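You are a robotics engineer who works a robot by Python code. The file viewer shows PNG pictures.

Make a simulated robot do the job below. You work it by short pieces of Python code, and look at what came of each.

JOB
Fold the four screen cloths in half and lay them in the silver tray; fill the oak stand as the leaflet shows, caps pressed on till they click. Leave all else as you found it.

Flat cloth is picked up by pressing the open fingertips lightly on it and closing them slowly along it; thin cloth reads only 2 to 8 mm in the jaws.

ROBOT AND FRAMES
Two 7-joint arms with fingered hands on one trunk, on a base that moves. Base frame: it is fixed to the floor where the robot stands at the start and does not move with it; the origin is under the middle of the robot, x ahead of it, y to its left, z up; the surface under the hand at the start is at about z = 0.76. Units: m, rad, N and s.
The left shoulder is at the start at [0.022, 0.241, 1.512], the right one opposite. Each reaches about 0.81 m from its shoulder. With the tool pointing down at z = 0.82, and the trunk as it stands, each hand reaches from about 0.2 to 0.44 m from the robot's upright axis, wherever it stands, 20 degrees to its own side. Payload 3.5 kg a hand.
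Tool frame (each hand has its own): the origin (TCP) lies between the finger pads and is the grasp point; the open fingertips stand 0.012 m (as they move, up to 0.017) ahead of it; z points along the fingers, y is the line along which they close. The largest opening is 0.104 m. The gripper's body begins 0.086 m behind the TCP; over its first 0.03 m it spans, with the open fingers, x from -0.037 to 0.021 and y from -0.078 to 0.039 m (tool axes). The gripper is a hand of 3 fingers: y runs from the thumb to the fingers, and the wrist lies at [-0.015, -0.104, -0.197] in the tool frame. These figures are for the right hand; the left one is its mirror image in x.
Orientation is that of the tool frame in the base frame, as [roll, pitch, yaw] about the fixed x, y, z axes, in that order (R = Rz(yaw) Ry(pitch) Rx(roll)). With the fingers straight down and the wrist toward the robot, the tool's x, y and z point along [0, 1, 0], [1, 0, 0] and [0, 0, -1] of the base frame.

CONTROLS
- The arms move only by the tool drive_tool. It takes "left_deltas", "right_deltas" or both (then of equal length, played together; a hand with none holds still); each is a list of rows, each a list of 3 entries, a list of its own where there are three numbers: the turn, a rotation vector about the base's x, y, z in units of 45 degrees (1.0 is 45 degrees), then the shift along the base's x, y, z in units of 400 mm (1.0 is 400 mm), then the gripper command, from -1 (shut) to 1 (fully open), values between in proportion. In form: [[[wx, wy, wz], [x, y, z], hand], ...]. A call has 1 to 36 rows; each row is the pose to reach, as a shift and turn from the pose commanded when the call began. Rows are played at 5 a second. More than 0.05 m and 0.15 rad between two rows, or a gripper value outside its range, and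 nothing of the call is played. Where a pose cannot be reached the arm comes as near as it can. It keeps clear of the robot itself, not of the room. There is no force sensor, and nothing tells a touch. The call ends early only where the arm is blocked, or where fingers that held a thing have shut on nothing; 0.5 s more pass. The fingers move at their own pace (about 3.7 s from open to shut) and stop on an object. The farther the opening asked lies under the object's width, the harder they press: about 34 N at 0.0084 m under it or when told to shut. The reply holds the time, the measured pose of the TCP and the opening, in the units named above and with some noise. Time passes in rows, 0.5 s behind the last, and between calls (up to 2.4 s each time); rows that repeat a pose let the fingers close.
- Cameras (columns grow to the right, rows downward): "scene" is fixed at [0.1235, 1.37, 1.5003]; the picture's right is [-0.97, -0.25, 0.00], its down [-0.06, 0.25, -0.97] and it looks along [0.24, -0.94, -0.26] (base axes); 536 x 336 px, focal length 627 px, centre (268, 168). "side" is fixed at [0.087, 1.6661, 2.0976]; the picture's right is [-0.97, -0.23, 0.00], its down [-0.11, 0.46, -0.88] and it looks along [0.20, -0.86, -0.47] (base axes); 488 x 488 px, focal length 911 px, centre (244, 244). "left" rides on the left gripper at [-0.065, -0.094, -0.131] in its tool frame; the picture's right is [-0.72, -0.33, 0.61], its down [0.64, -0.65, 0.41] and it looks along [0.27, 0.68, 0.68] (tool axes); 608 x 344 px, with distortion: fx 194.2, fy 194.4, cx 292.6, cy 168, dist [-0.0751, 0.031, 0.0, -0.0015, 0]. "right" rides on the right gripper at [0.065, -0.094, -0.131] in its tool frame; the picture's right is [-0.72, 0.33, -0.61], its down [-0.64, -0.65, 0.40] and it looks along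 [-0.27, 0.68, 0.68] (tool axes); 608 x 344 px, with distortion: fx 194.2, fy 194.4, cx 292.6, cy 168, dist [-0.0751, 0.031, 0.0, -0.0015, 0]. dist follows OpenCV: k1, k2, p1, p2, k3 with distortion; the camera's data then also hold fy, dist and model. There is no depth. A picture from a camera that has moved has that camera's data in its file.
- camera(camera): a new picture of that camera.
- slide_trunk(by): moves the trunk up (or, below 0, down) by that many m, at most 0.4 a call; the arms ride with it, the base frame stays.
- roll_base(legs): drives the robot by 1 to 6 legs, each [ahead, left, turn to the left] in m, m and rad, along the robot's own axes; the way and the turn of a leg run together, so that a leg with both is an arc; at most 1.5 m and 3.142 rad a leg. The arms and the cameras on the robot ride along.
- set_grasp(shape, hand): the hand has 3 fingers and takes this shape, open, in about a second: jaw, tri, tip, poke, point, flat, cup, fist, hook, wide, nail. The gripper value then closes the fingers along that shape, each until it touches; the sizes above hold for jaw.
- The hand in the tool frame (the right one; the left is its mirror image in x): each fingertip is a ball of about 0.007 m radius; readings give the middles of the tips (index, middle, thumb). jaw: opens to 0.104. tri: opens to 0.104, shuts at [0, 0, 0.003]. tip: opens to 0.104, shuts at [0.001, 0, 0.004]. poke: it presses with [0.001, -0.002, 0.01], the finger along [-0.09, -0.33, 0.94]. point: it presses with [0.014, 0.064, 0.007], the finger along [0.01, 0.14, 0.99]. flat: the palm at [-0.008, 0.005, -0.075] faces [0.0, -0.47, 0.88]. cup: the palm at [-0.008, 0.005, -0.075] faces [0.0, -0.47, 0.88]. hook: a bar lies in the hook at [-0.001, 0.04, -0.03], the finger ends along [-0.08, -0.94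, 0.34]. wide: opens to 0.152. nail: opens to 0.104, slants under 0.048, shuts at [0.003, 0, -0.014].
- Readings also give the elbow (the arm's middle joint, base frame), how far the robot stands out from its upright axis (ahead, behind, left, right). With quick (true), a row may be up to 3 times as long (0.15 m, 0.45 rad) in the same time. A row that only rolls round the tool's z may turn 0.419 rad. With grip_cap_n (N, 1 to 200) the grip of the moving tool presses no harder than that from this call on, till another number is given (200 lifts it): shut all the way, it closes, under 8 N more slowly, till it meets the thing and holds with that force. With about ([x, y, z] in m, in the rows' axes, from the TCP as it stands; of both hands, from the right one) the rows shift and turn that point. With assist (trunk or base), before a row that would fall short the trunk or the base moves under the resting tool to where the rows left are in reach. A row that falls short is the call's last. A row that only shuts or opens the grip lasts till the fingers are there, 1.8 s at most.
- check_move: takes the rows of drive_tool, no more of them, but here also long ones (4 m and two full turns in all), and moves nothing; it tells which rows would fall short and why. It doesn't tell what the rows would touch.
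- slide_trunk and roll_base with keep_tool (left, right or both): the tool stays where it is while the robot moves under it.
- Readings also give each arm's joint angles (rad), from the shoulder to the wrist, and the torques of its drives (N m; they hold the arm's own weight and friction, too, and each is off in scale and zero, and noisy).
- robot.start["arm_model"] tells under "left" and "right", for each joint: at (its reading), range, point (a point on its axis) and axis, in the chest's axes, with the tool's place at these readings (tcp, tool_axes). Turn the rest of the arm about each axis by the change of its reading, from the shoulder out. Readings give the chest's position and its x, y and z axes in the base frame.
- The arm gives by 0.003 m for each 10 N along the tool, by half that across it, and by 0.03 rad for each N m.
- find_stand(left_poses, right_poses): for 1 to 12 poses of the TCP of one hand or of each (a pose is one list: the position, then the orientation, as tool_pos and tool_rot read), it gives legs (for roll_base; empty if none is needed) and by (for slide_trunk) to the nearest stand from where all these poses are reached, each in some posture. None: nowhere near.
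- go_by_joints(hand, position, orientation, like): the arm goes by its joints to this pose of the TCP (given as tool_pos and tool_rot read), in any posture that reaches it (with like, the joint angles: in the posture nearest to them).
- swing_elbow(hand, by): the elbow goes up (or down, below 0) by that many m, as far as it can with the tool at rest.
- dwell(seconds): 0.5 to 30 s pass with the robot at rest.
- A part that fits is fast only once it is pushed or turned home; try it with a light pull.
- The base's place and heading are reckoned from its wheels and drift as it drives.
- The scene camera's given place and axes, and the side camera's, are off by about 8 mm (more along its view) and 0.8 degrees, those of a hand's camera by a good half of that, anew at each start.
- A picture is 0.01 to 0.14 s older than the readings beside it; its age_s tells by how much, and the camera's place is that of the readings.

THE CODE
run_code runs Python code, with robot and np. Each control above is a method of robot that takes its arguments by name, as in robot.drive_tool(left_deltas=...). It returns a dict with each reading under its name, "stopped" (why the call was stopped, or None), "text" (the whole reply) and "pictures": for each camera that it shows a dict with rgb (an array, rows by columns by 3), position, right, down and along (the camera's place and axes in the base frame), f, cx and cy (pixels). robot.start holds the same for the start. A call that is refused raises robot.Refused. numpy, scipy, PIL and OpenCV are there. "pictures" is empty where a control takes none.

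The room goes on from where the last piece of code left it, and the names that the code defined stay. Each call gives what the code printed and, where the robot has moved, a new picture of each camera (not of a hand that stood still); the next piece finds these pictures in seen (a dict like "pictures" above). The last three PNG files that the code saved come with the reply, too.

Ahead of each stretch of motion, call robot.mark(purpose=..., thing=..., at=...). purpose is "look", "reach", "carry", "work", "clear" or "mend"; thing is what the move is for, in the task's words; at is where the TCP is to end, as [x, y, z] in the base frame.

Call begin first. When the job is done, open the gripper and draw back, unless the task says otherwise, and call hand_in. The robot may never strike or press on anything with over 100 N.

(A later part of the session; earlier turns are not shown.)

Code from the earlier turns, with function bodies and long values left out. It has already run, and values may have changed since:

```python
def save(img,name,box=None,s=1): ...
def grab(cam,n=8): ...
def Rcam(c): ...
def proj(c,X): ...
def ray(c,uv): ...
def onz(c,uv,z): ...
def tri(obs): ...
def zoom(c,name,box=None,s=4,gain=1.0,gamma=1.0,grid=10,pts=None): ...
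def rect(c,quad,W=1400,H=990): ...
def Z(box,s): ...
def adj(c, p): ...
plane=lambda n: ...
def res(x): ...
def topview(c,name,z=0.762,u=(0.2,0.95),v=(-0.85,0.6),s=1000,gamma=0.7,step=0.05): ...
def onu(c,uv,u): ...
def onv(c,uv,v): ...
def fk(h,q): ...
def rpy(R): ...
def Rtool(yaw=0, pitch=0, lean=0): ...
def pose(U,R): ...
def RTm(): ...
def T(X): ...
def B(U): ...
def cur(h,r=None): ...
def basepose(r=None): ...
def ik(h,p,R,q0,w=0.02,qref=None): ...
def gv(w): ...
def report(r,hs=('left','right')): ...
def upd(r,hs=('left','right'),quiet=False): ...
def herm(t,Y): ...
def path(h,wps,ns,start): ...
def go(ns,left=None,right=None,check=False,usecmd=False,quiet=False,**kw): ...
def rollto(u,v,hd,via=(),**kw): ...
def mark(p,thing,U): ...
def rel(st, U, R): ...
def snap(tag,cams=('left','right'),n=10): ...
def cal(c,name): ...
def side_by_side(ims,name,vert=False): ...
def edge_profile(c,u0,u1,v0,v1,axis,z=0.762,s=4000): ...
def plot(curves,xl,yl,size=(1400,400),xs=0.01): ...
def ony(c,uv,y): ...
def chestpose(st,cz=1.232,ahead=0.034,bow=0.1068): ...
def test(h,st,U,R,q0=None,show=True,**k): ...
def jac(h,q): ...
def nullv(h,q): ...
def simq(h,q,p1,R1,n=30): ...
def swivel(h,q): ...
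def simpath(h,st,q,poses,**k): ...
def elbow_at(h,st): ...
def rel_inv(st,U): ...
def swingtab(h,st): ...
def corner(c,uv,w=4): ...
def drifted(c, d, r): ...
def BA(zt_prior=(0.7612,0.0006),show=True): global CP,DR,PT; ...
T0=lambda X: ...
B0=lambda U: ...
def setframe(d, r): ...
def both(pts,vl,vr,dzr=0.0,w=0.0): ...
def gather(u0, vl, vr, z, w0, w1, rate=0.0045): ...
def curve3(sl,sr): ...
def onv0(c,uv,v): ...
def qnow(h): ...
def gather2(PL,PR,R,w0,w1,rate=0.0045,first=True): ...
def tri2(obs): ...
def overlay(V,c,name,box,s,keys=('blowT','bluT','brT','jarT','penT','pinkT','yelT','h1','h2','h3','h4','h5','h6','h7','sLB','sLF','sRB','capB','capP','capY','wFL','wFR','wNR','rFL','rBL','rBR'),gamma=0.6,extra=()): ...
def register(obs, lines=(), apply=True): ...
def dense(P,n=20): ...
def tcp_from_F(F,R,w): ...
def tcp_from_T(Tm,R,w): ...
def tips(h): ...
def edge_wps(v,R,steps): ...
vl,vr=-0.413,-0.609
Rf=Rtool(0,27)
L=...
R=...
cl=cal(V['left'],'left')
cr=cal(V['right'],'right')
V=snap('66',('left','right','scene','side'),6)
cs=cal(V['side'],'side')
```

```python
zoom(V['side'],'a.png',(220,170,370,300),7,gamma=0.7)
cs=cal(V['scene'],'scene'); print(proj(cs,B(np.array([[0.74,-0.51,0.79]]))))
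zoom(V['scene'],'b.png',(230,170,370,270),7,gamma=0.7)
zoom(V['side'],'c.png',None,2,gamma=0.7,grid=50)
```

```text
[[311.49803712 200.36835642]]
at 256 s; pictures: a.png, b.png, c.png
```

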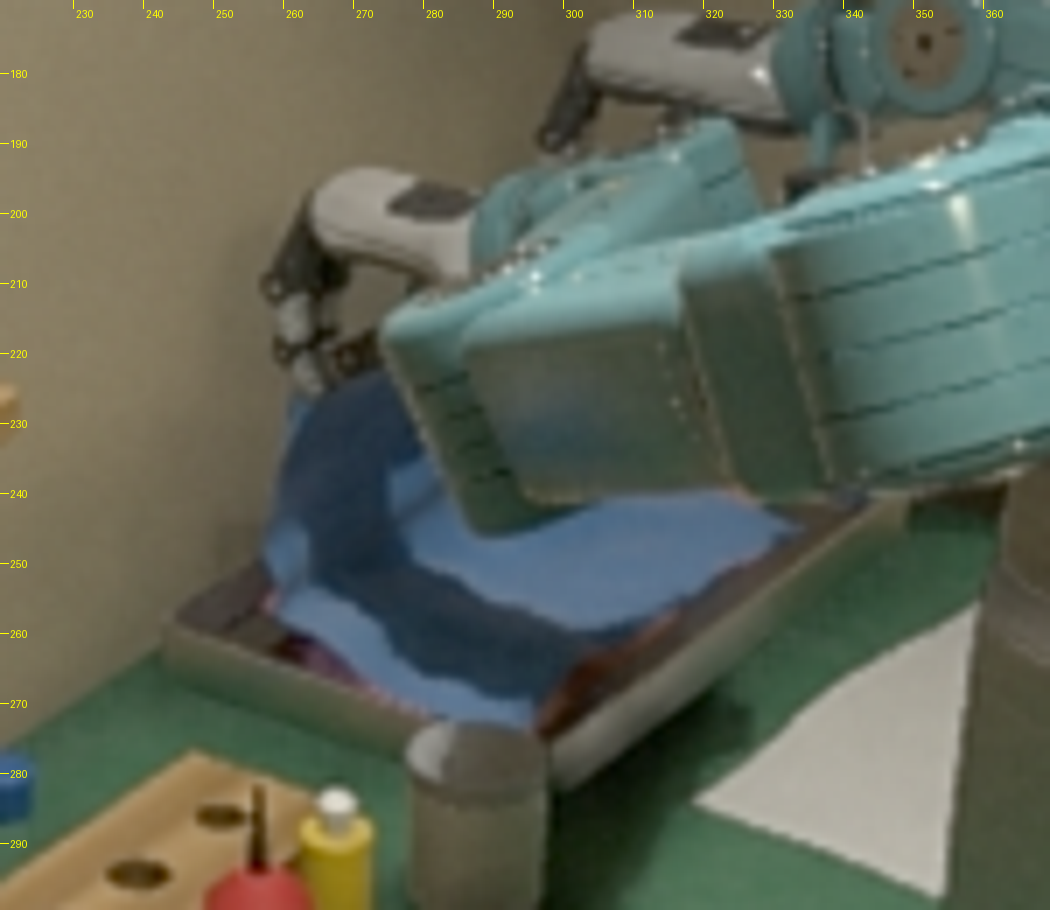

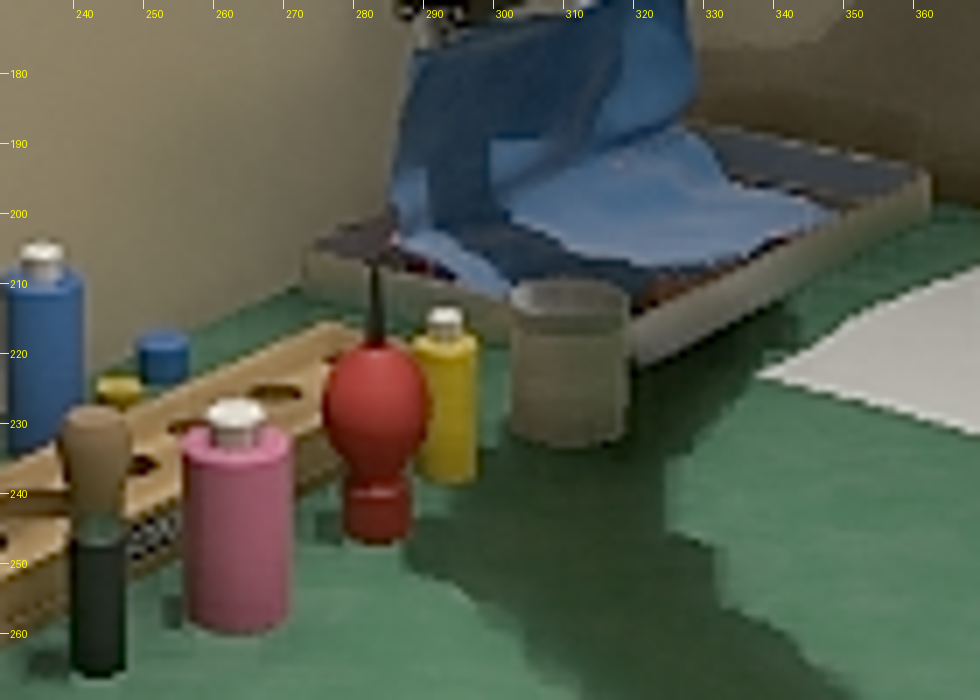

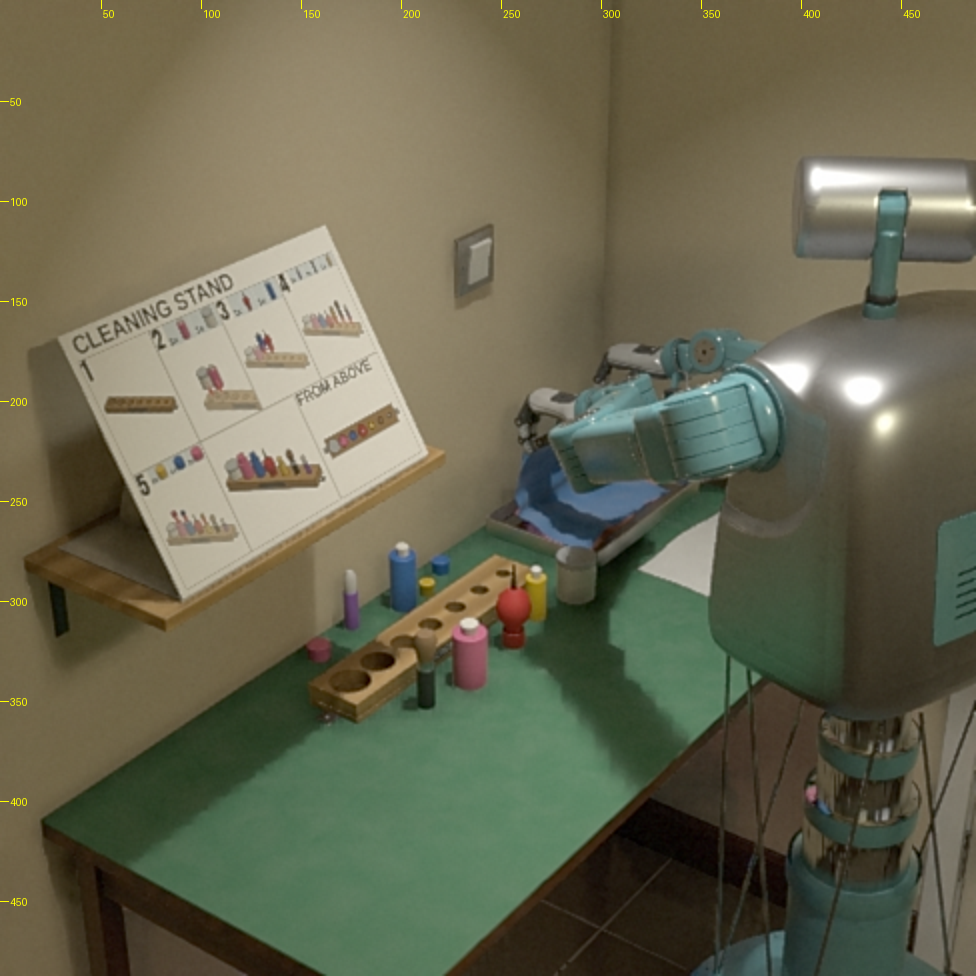

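```python
ST=tuple(basepose())
mark('work','blue screen cloth',[0.69,-0.51,0.80])
w=both([(0.765,0.885,30),(0.725,0.85,32),(0.70,0.818,33)],-0.413,-0.609)
go([4,4,4],check=True,**w)
r=go([4,4,4],**w)
V=snap('67',('left','right','scene','side'),6)
zoom(V['left'],'a.png',None,2,gamma=0.7,grid=50)
zoom(V['right'],'b.png',None,2,gamma=0.7,grid=50)
zoom(V['scene'],'c.png',(250,150,390,250),7,gamma=0.7)
```

```text
every row is in reach
left fingertips at the last pose, as now bent (base frame): [[0.507, -0.647, 0.818], [0.504, -0.628, 0.818], [0.5, -0.641, 0.817]]
right fingertips at the last pose, as now bent (base frame): [[0.443, -0.818, 0.819], [0.424, -0.83, 0.818], [0.431, -0.817, 0.818]]
t 259.0 stopped None base [  0.14   -0.217 -19.923] chest z 1.2327 out [0.69, 0.24, 0.3, 0.39]
  left [ 0.7004 -0.4131  0.8181] z-axis [ 0.545  0.008 -0.838] y-axis [ 0.838 -0.     0.545] w 0.0 elbow [ 0.469 -0.144  1.033] q [ 0.95 -0.09 -1.57  0.96 -0.34 -1.42  1.86] 
     tips [[-0.0064, 0.0073, 0.0049], [0.0092, -0.0009, 0.0002], [-0.0042, 0.0, 0.0005]] tau [15.24, -2.45, 4.28, 2.85, -0.93, -0.14, 0.0]
  right [ 0.7004 -0.6093  0.8177] z-axis [ 0.544  0.002 -0.839] y-axis [0.839 0.003 0.544] w 0.0 elbow [ 0.234 -0.595  0.983] q [ 0.58  0.31 -0.5   1.13  0.74 -0.24 -0.28] 
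     tips [[0.0061, 0.0104, 0.0059], [-0.012, -0.0017, -0.0014], [0.0031, 0.0001, -0.0001]] tau [12.33, 1.91, 3.04, 5.7, 0.2, 0.96, 0.1]
at 259 s; pictures: scene, right, left, side, a.png, b.png, c.png
```

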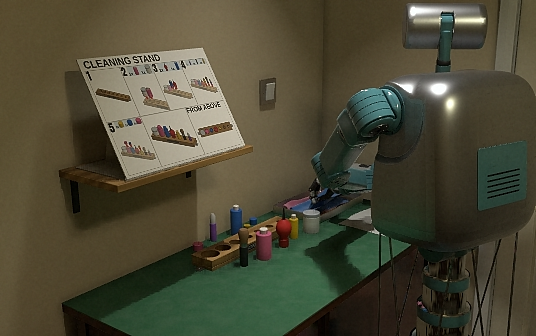

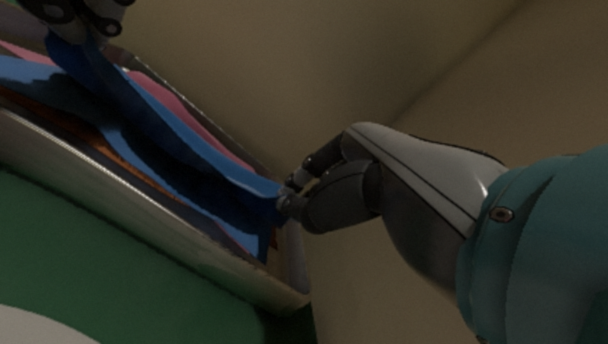

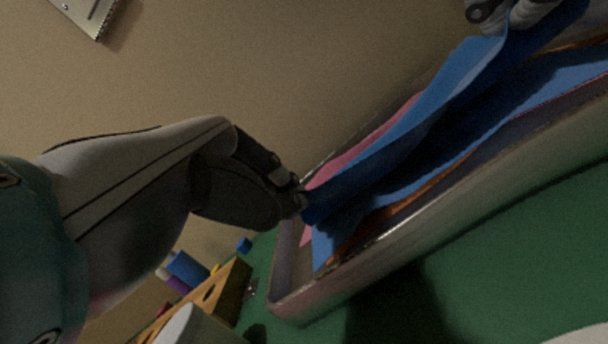

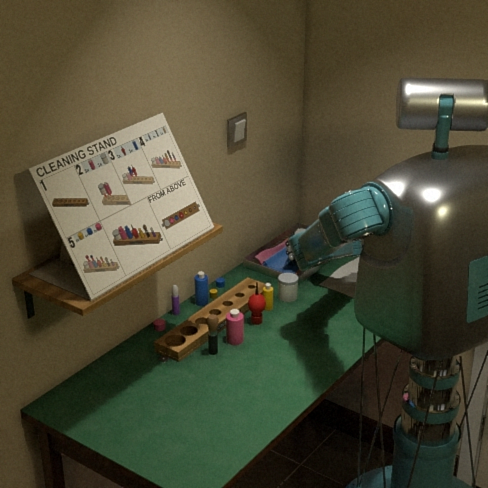

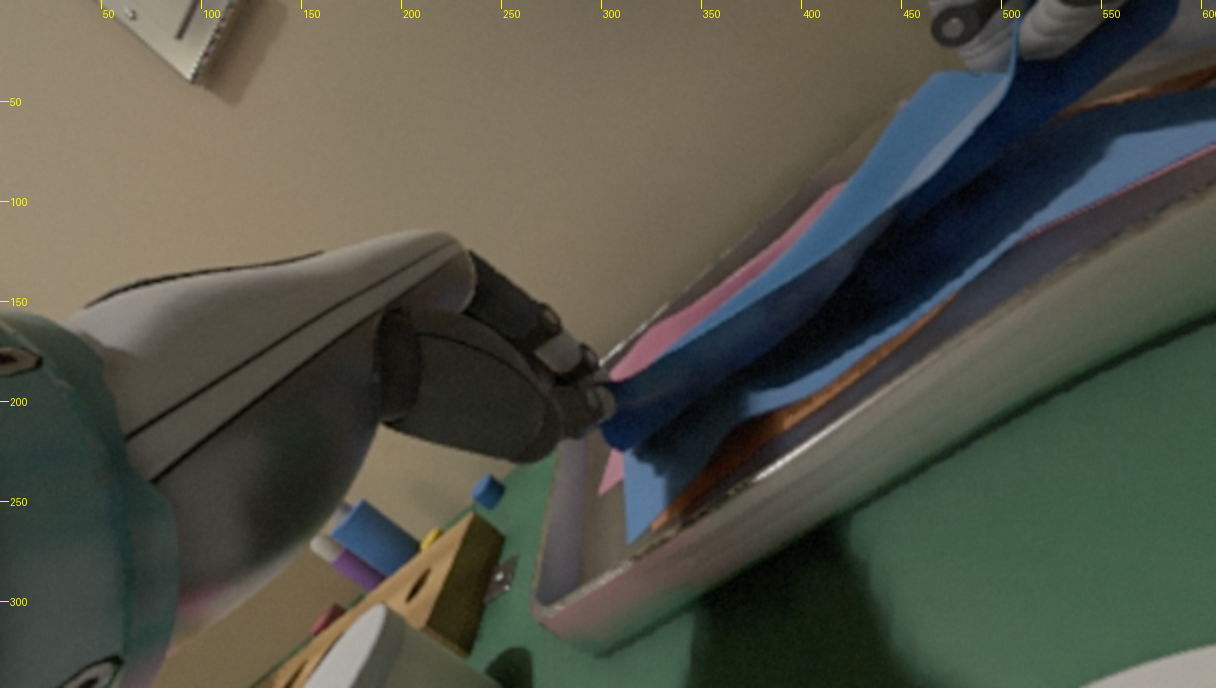

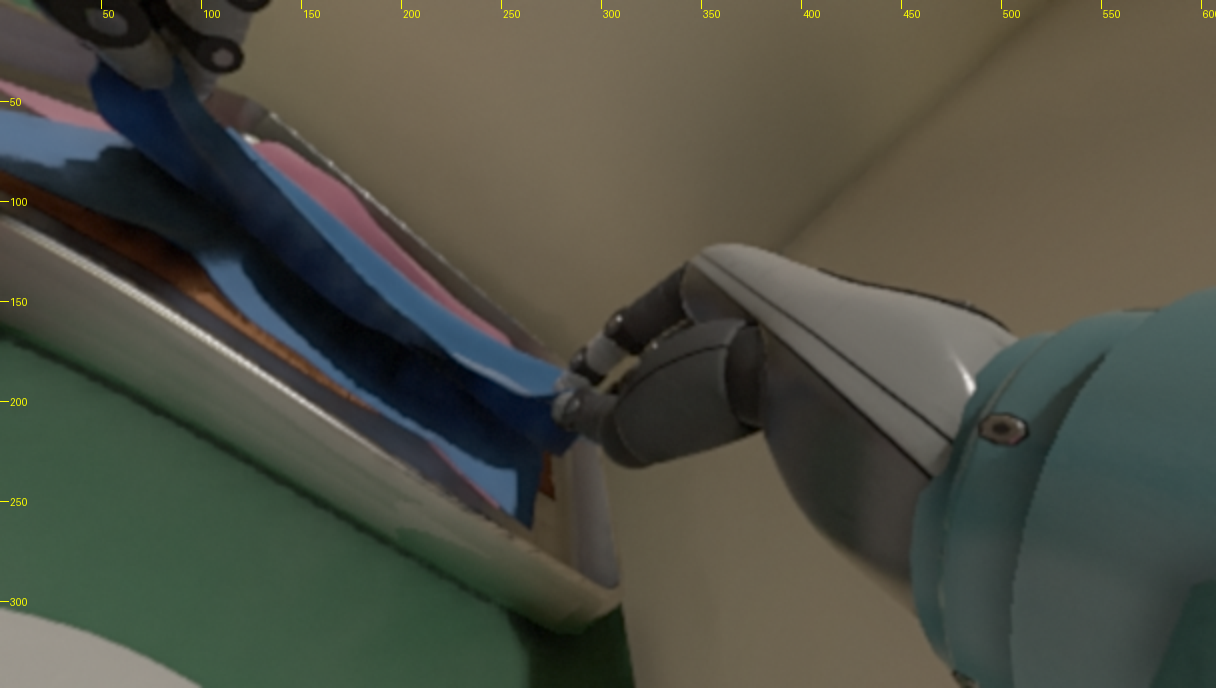

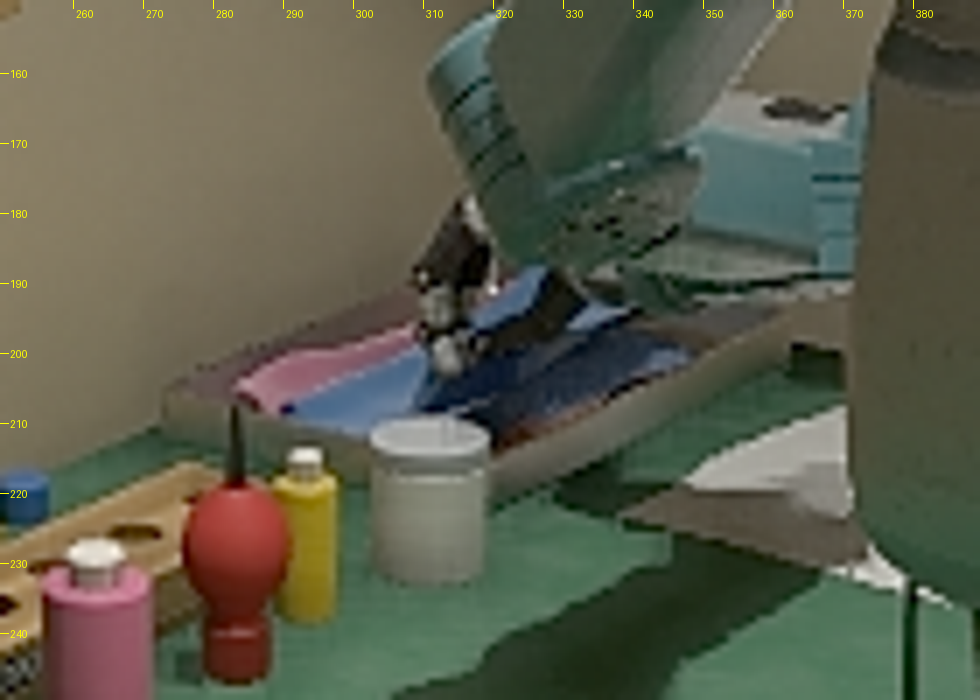

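```python
L=cal(V['left'],'left'); Rr=cal(V['right'],'right')
for z in (0.770,0.775,0.78):
    print(z,'L corner',T(onz(L,(315,271),z)).round(4),'R corner',T(onz(Rr,(264,263),z)).round(4), 'L mid', T(onz(L,(440,163),z)).round(4),'R mid',T(onz(Rr,(180,205),z)).round(4))
a=topview(L,None,0.776,(0.6,0.87),(-0.70,-0.33),2000,0.6); b=topview(Rr,None,0.776,(0.6,0.87),(-0.70,-0.33),2000,0.6)
side_by_side([a,b],'a.png')
zoom(V['side'],'b.png',(230,200,350,300),8,gamma=0.7)
```

```text
0.77 L corner [ 0.6744 -0.3954  0.77  ] R corner [ 0.6799 -0.6288  0.77  ] L mid [ 0.6947 -0.5234  0.77  ] R mid [ 0.6807 -0.5424  0.77  ]
0.775 L corner [ 0.6685 -0.3996  0.775 ] R corner [ 0.6737 -0.6251  0.775 ] L mid [ 0.6878 -0.5213  0.775 ] R mid [ 0.6745 -0.5426  0.775 ]
0.78 L corner [ 0.6627 -0.4037  0.78  ] R corner [ 0.6676 -0.6213  0.78  ] L mid [ 0.6809 -0.5192  0.78  ] R mid [ 0.6683 -0.5428  0.78  ]
at 259 s; pictures: a.png, b.png
```

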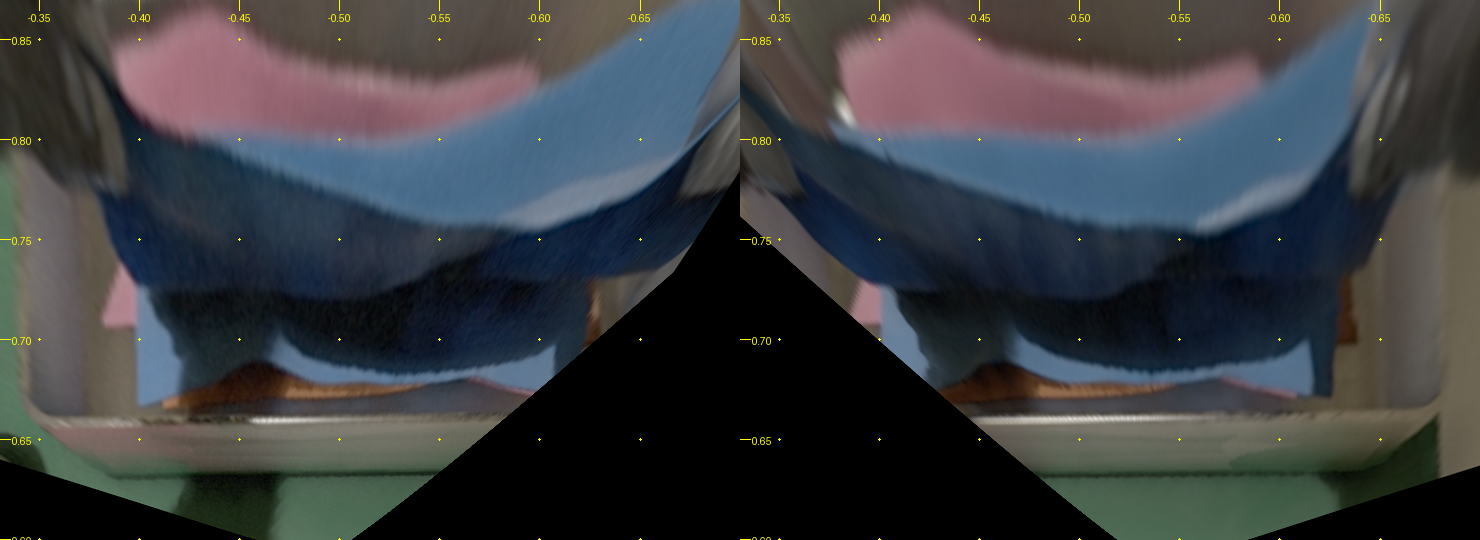

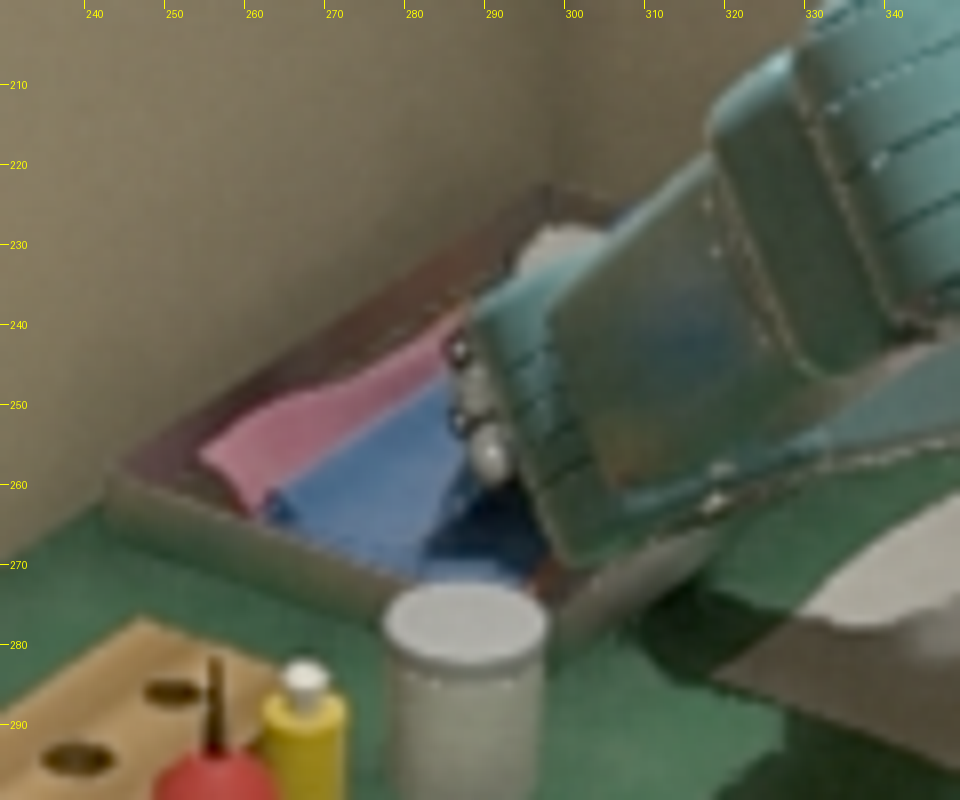

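```python
mark('work','blue screen cloth',[0.683,-0.51,0.80])
w=both([(0.683,0.801,30)],-0.414,-0.610)
r=go([4],**w)
V=snap('68',('left','right','scene','side'),4)
zoom(V['left'],'a.png',(250,0,608,344),3,gamma=0.6,grid=50)
zoom(V['right'],'b.png',(0,0,358,344),3,gamma=0.6,grid=50)
zoom(V['side'],'c.png',(230,200,350,300),8,gamma=0.7)
```

```text
t 260.6 stopped None base [  0.14   -0.217 -19.923] chest z 1.2318 out [0.67, 0.24, 0.3, 0.39]
  left [ 0.6821 -0.4142  0.8008] z-axis [ 0.497 -0.001 -0.868] y-axis [0.868 0.    0.497] w 0.0 elbow [ 0.467 -0.142  1.028] q [ 0.94 -0.09 -1.59  0.99 -0.29 -1.42  1.88] 
     tips [[-0.0064, 0.0073, 0.0049], [0.0092, -0.0009, 0.0002], [-0.0042, 0.0, 0.0005]] tau [14.81, -2.13, 4.45, 3.09, -0.9, -0.18, -0.03]
  right [ 0.6826 -0.61    0.8009] z-axis [ 0.498  0.002 -0.867] y-axis [ 0.867 -0.006  0.498] w 0.0 elbow [ 0.221 -0.591  0.975] q [ 0.53  0.31 -0.45  1.18  0.69 -0.3  -0.25] 
     tips [[0.0061, 0.0104, 0.0059], [-0.012, -0.0017, -0.0014], [0.0031, 0.0001, -0.0001]] tau [12.37, 1.11, 3.2, 5.74, 0.12, 0.81, 0.13]
at 261 s; pictures: scene, right, left, side, a.png, b.png, c.png
```

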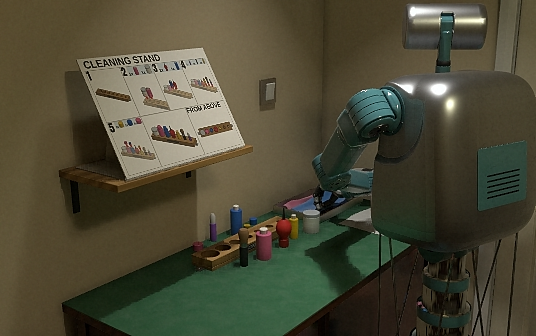

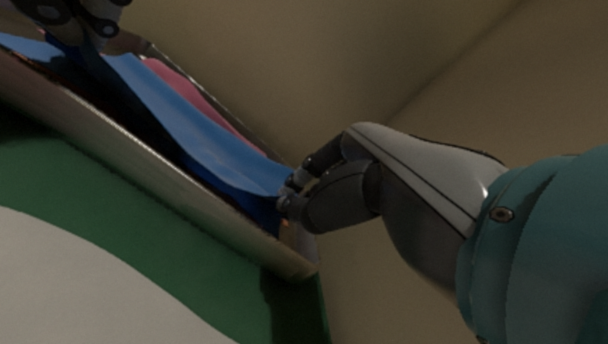

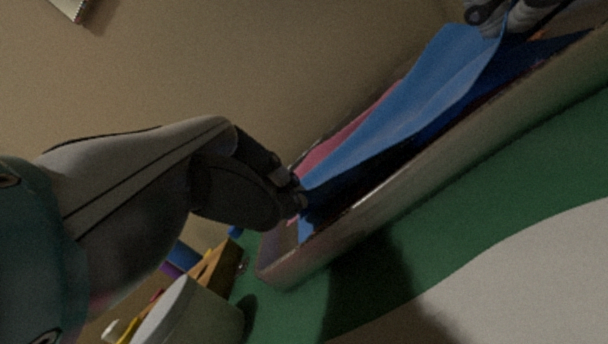

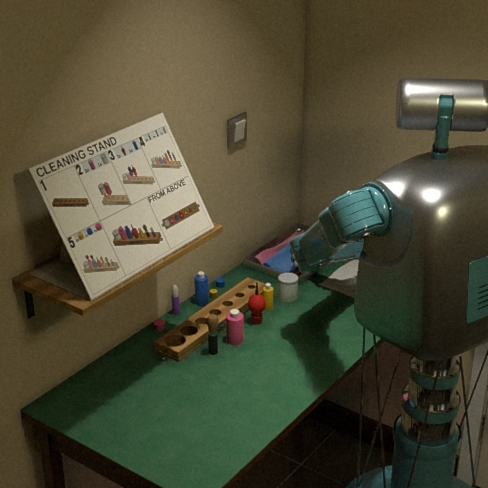

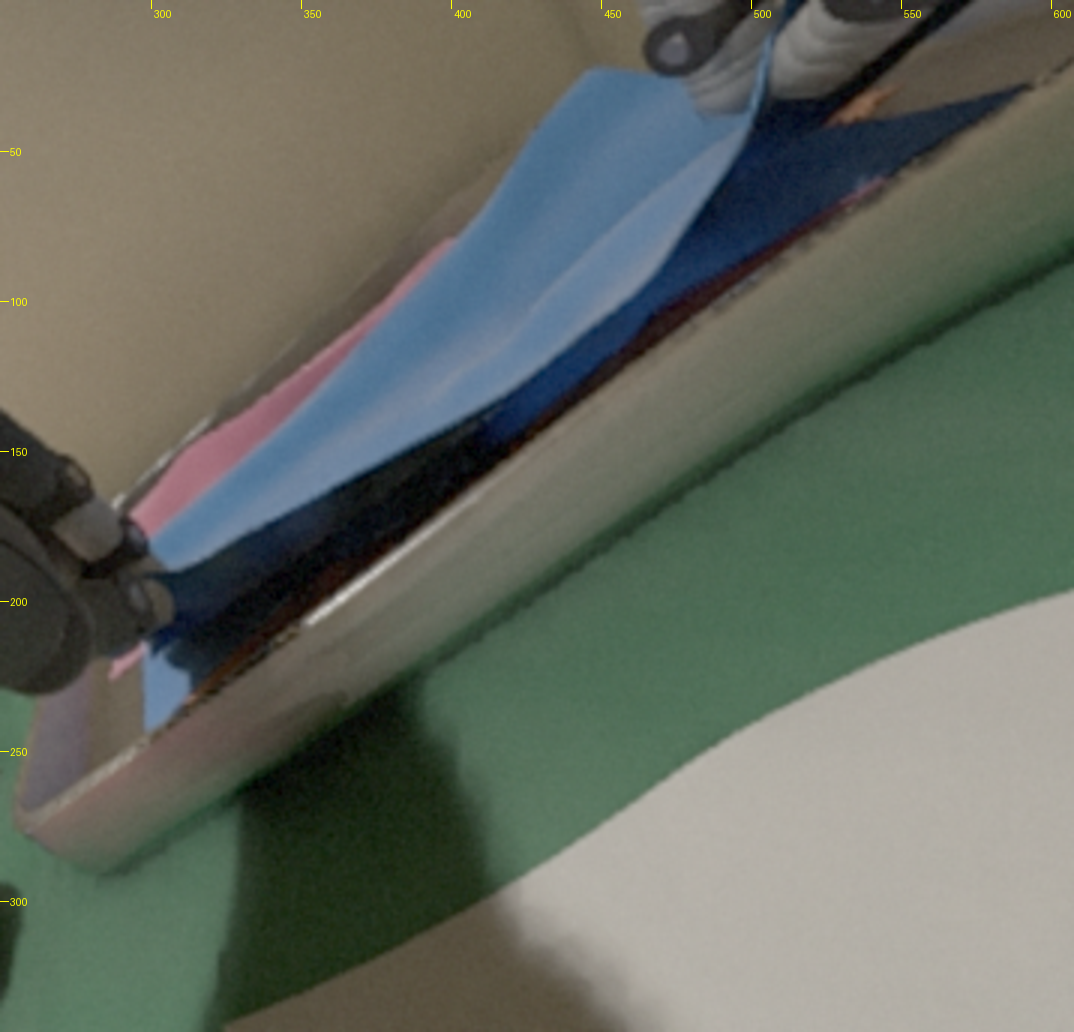

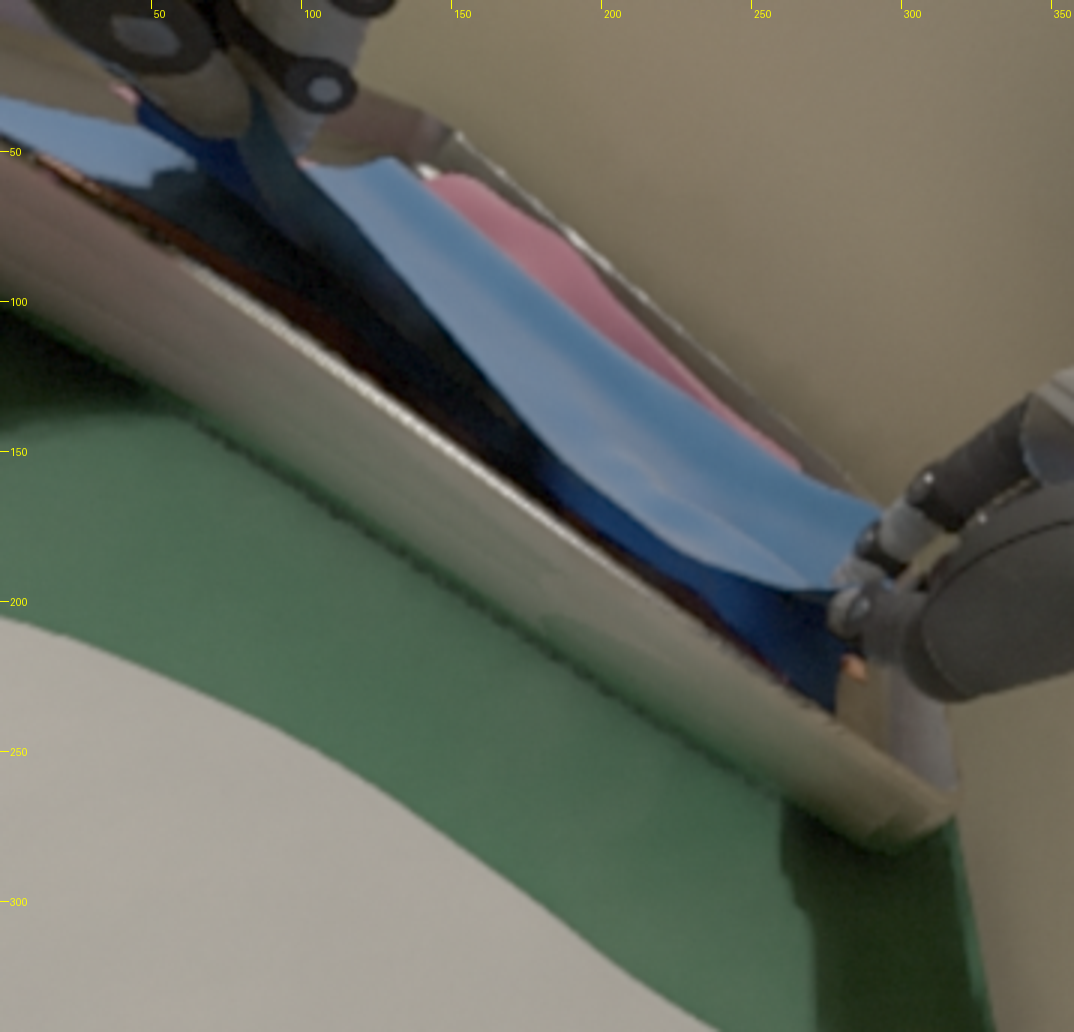

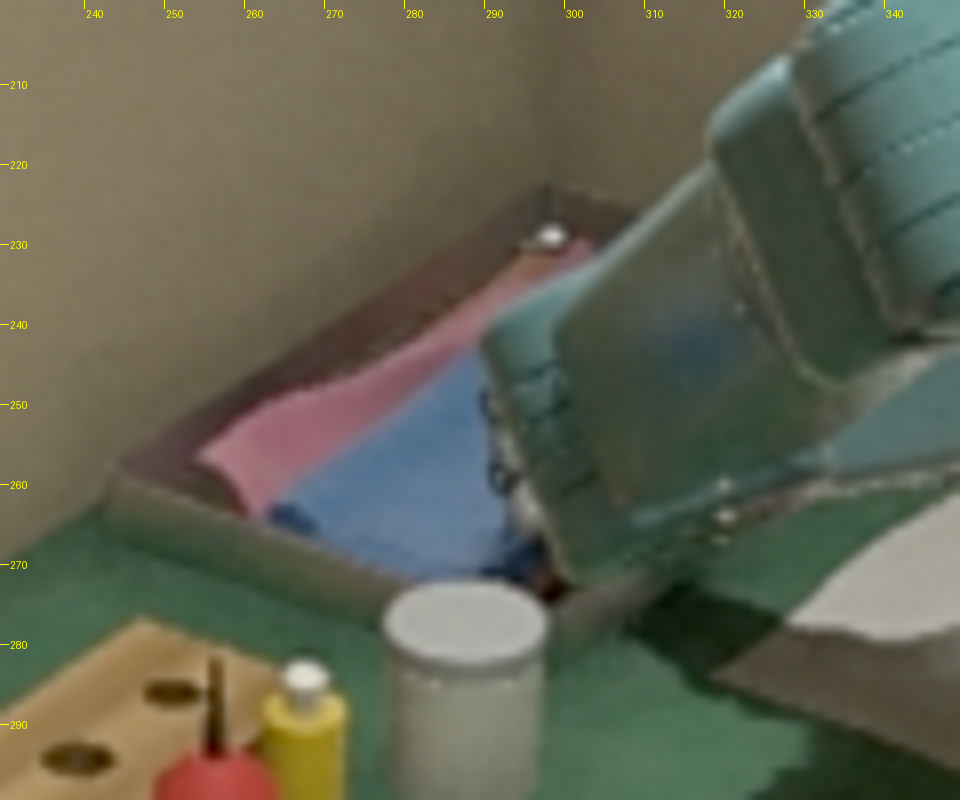

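```python
mark('clear','blue screen cloth',[0.655,-0.51,0.87])
def bw(pts,vl,vr):
    return dict(left=[([u,vl,z],Rtool(0,p),w) for u,z,p,w in pts],right=[([u,vr,z],Rtool(0,p),w) for u,z,p,w in pts])
w=bw([(0.681,0.803,29,0.018),(0.672,0.812,28,0.03),(0.662,0.84,26,0.04),(0.655,0.875,24,0.05)],-0.414,-0.610)
r=go([4,3,3,3],**w)
V=snap('69',('left','right','scene','side'),6)
L=cal(V['left'],'left'); Rr=cal(V['right'],'right')
a=topview(L,None,0.779,(0.6,0.87),(-0.70,-0.33),2000,0.6); b=topview(Rr,None,0.779,(0.6,0.87),(-0.70,-0.33),2000,0.6)
side_by_side([a,b],'a.png')
zoom(V['side'],'c.png',(230,200,350,300),8,gamma=0.7)
```

```text
t 263.8 stopped None base [  0.14   -0.217 -19.923] chest z 1.2324 out [0.67, 0.24, 0.29, 0.41]
  left [ 0.6556 -0.4139  0.876 ] z-axis [ 0.411 -0.006 -0.912] y-axis [ 0.912 -0.002  0.411] w 0.0484 elbow [ 0.496 -0.12   1.046] q [ 1.02  0.01 -1.48  1.38 -0.16 -1.66  1.69] 
     tips [[-0.0061, 0.0314, 0.0032], [0.0112, 0.0322, 0.0039], [0.0002, -0.0329, 0.0026]] tau [14.29, -1.7, 5.61, 3.46, -0.86, 0.04, -0.02]
  right [ 0.6557 -0.6094  0.8754] z-axis [ 0.411  0.    -0.912] y-axis [0.912 0.006 0.411] w 0.0493 elbow [ 0.203 -0.601  0.974] q [ 0.48  0.36 -0.32  1.56  0.52 -0.73 -0.07] 
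     tips [[0.0055, 0.0315, 0.0043], [-0.0109, 0.032, 0.004], [-0.0005, -0.033, 0.0028]] tau [11.8, 2.43, 3.25, 5.57, 0.15, 0.94, 0.08]
at 264 s; pictures: scene, right, left, side, a.png, c.png
```

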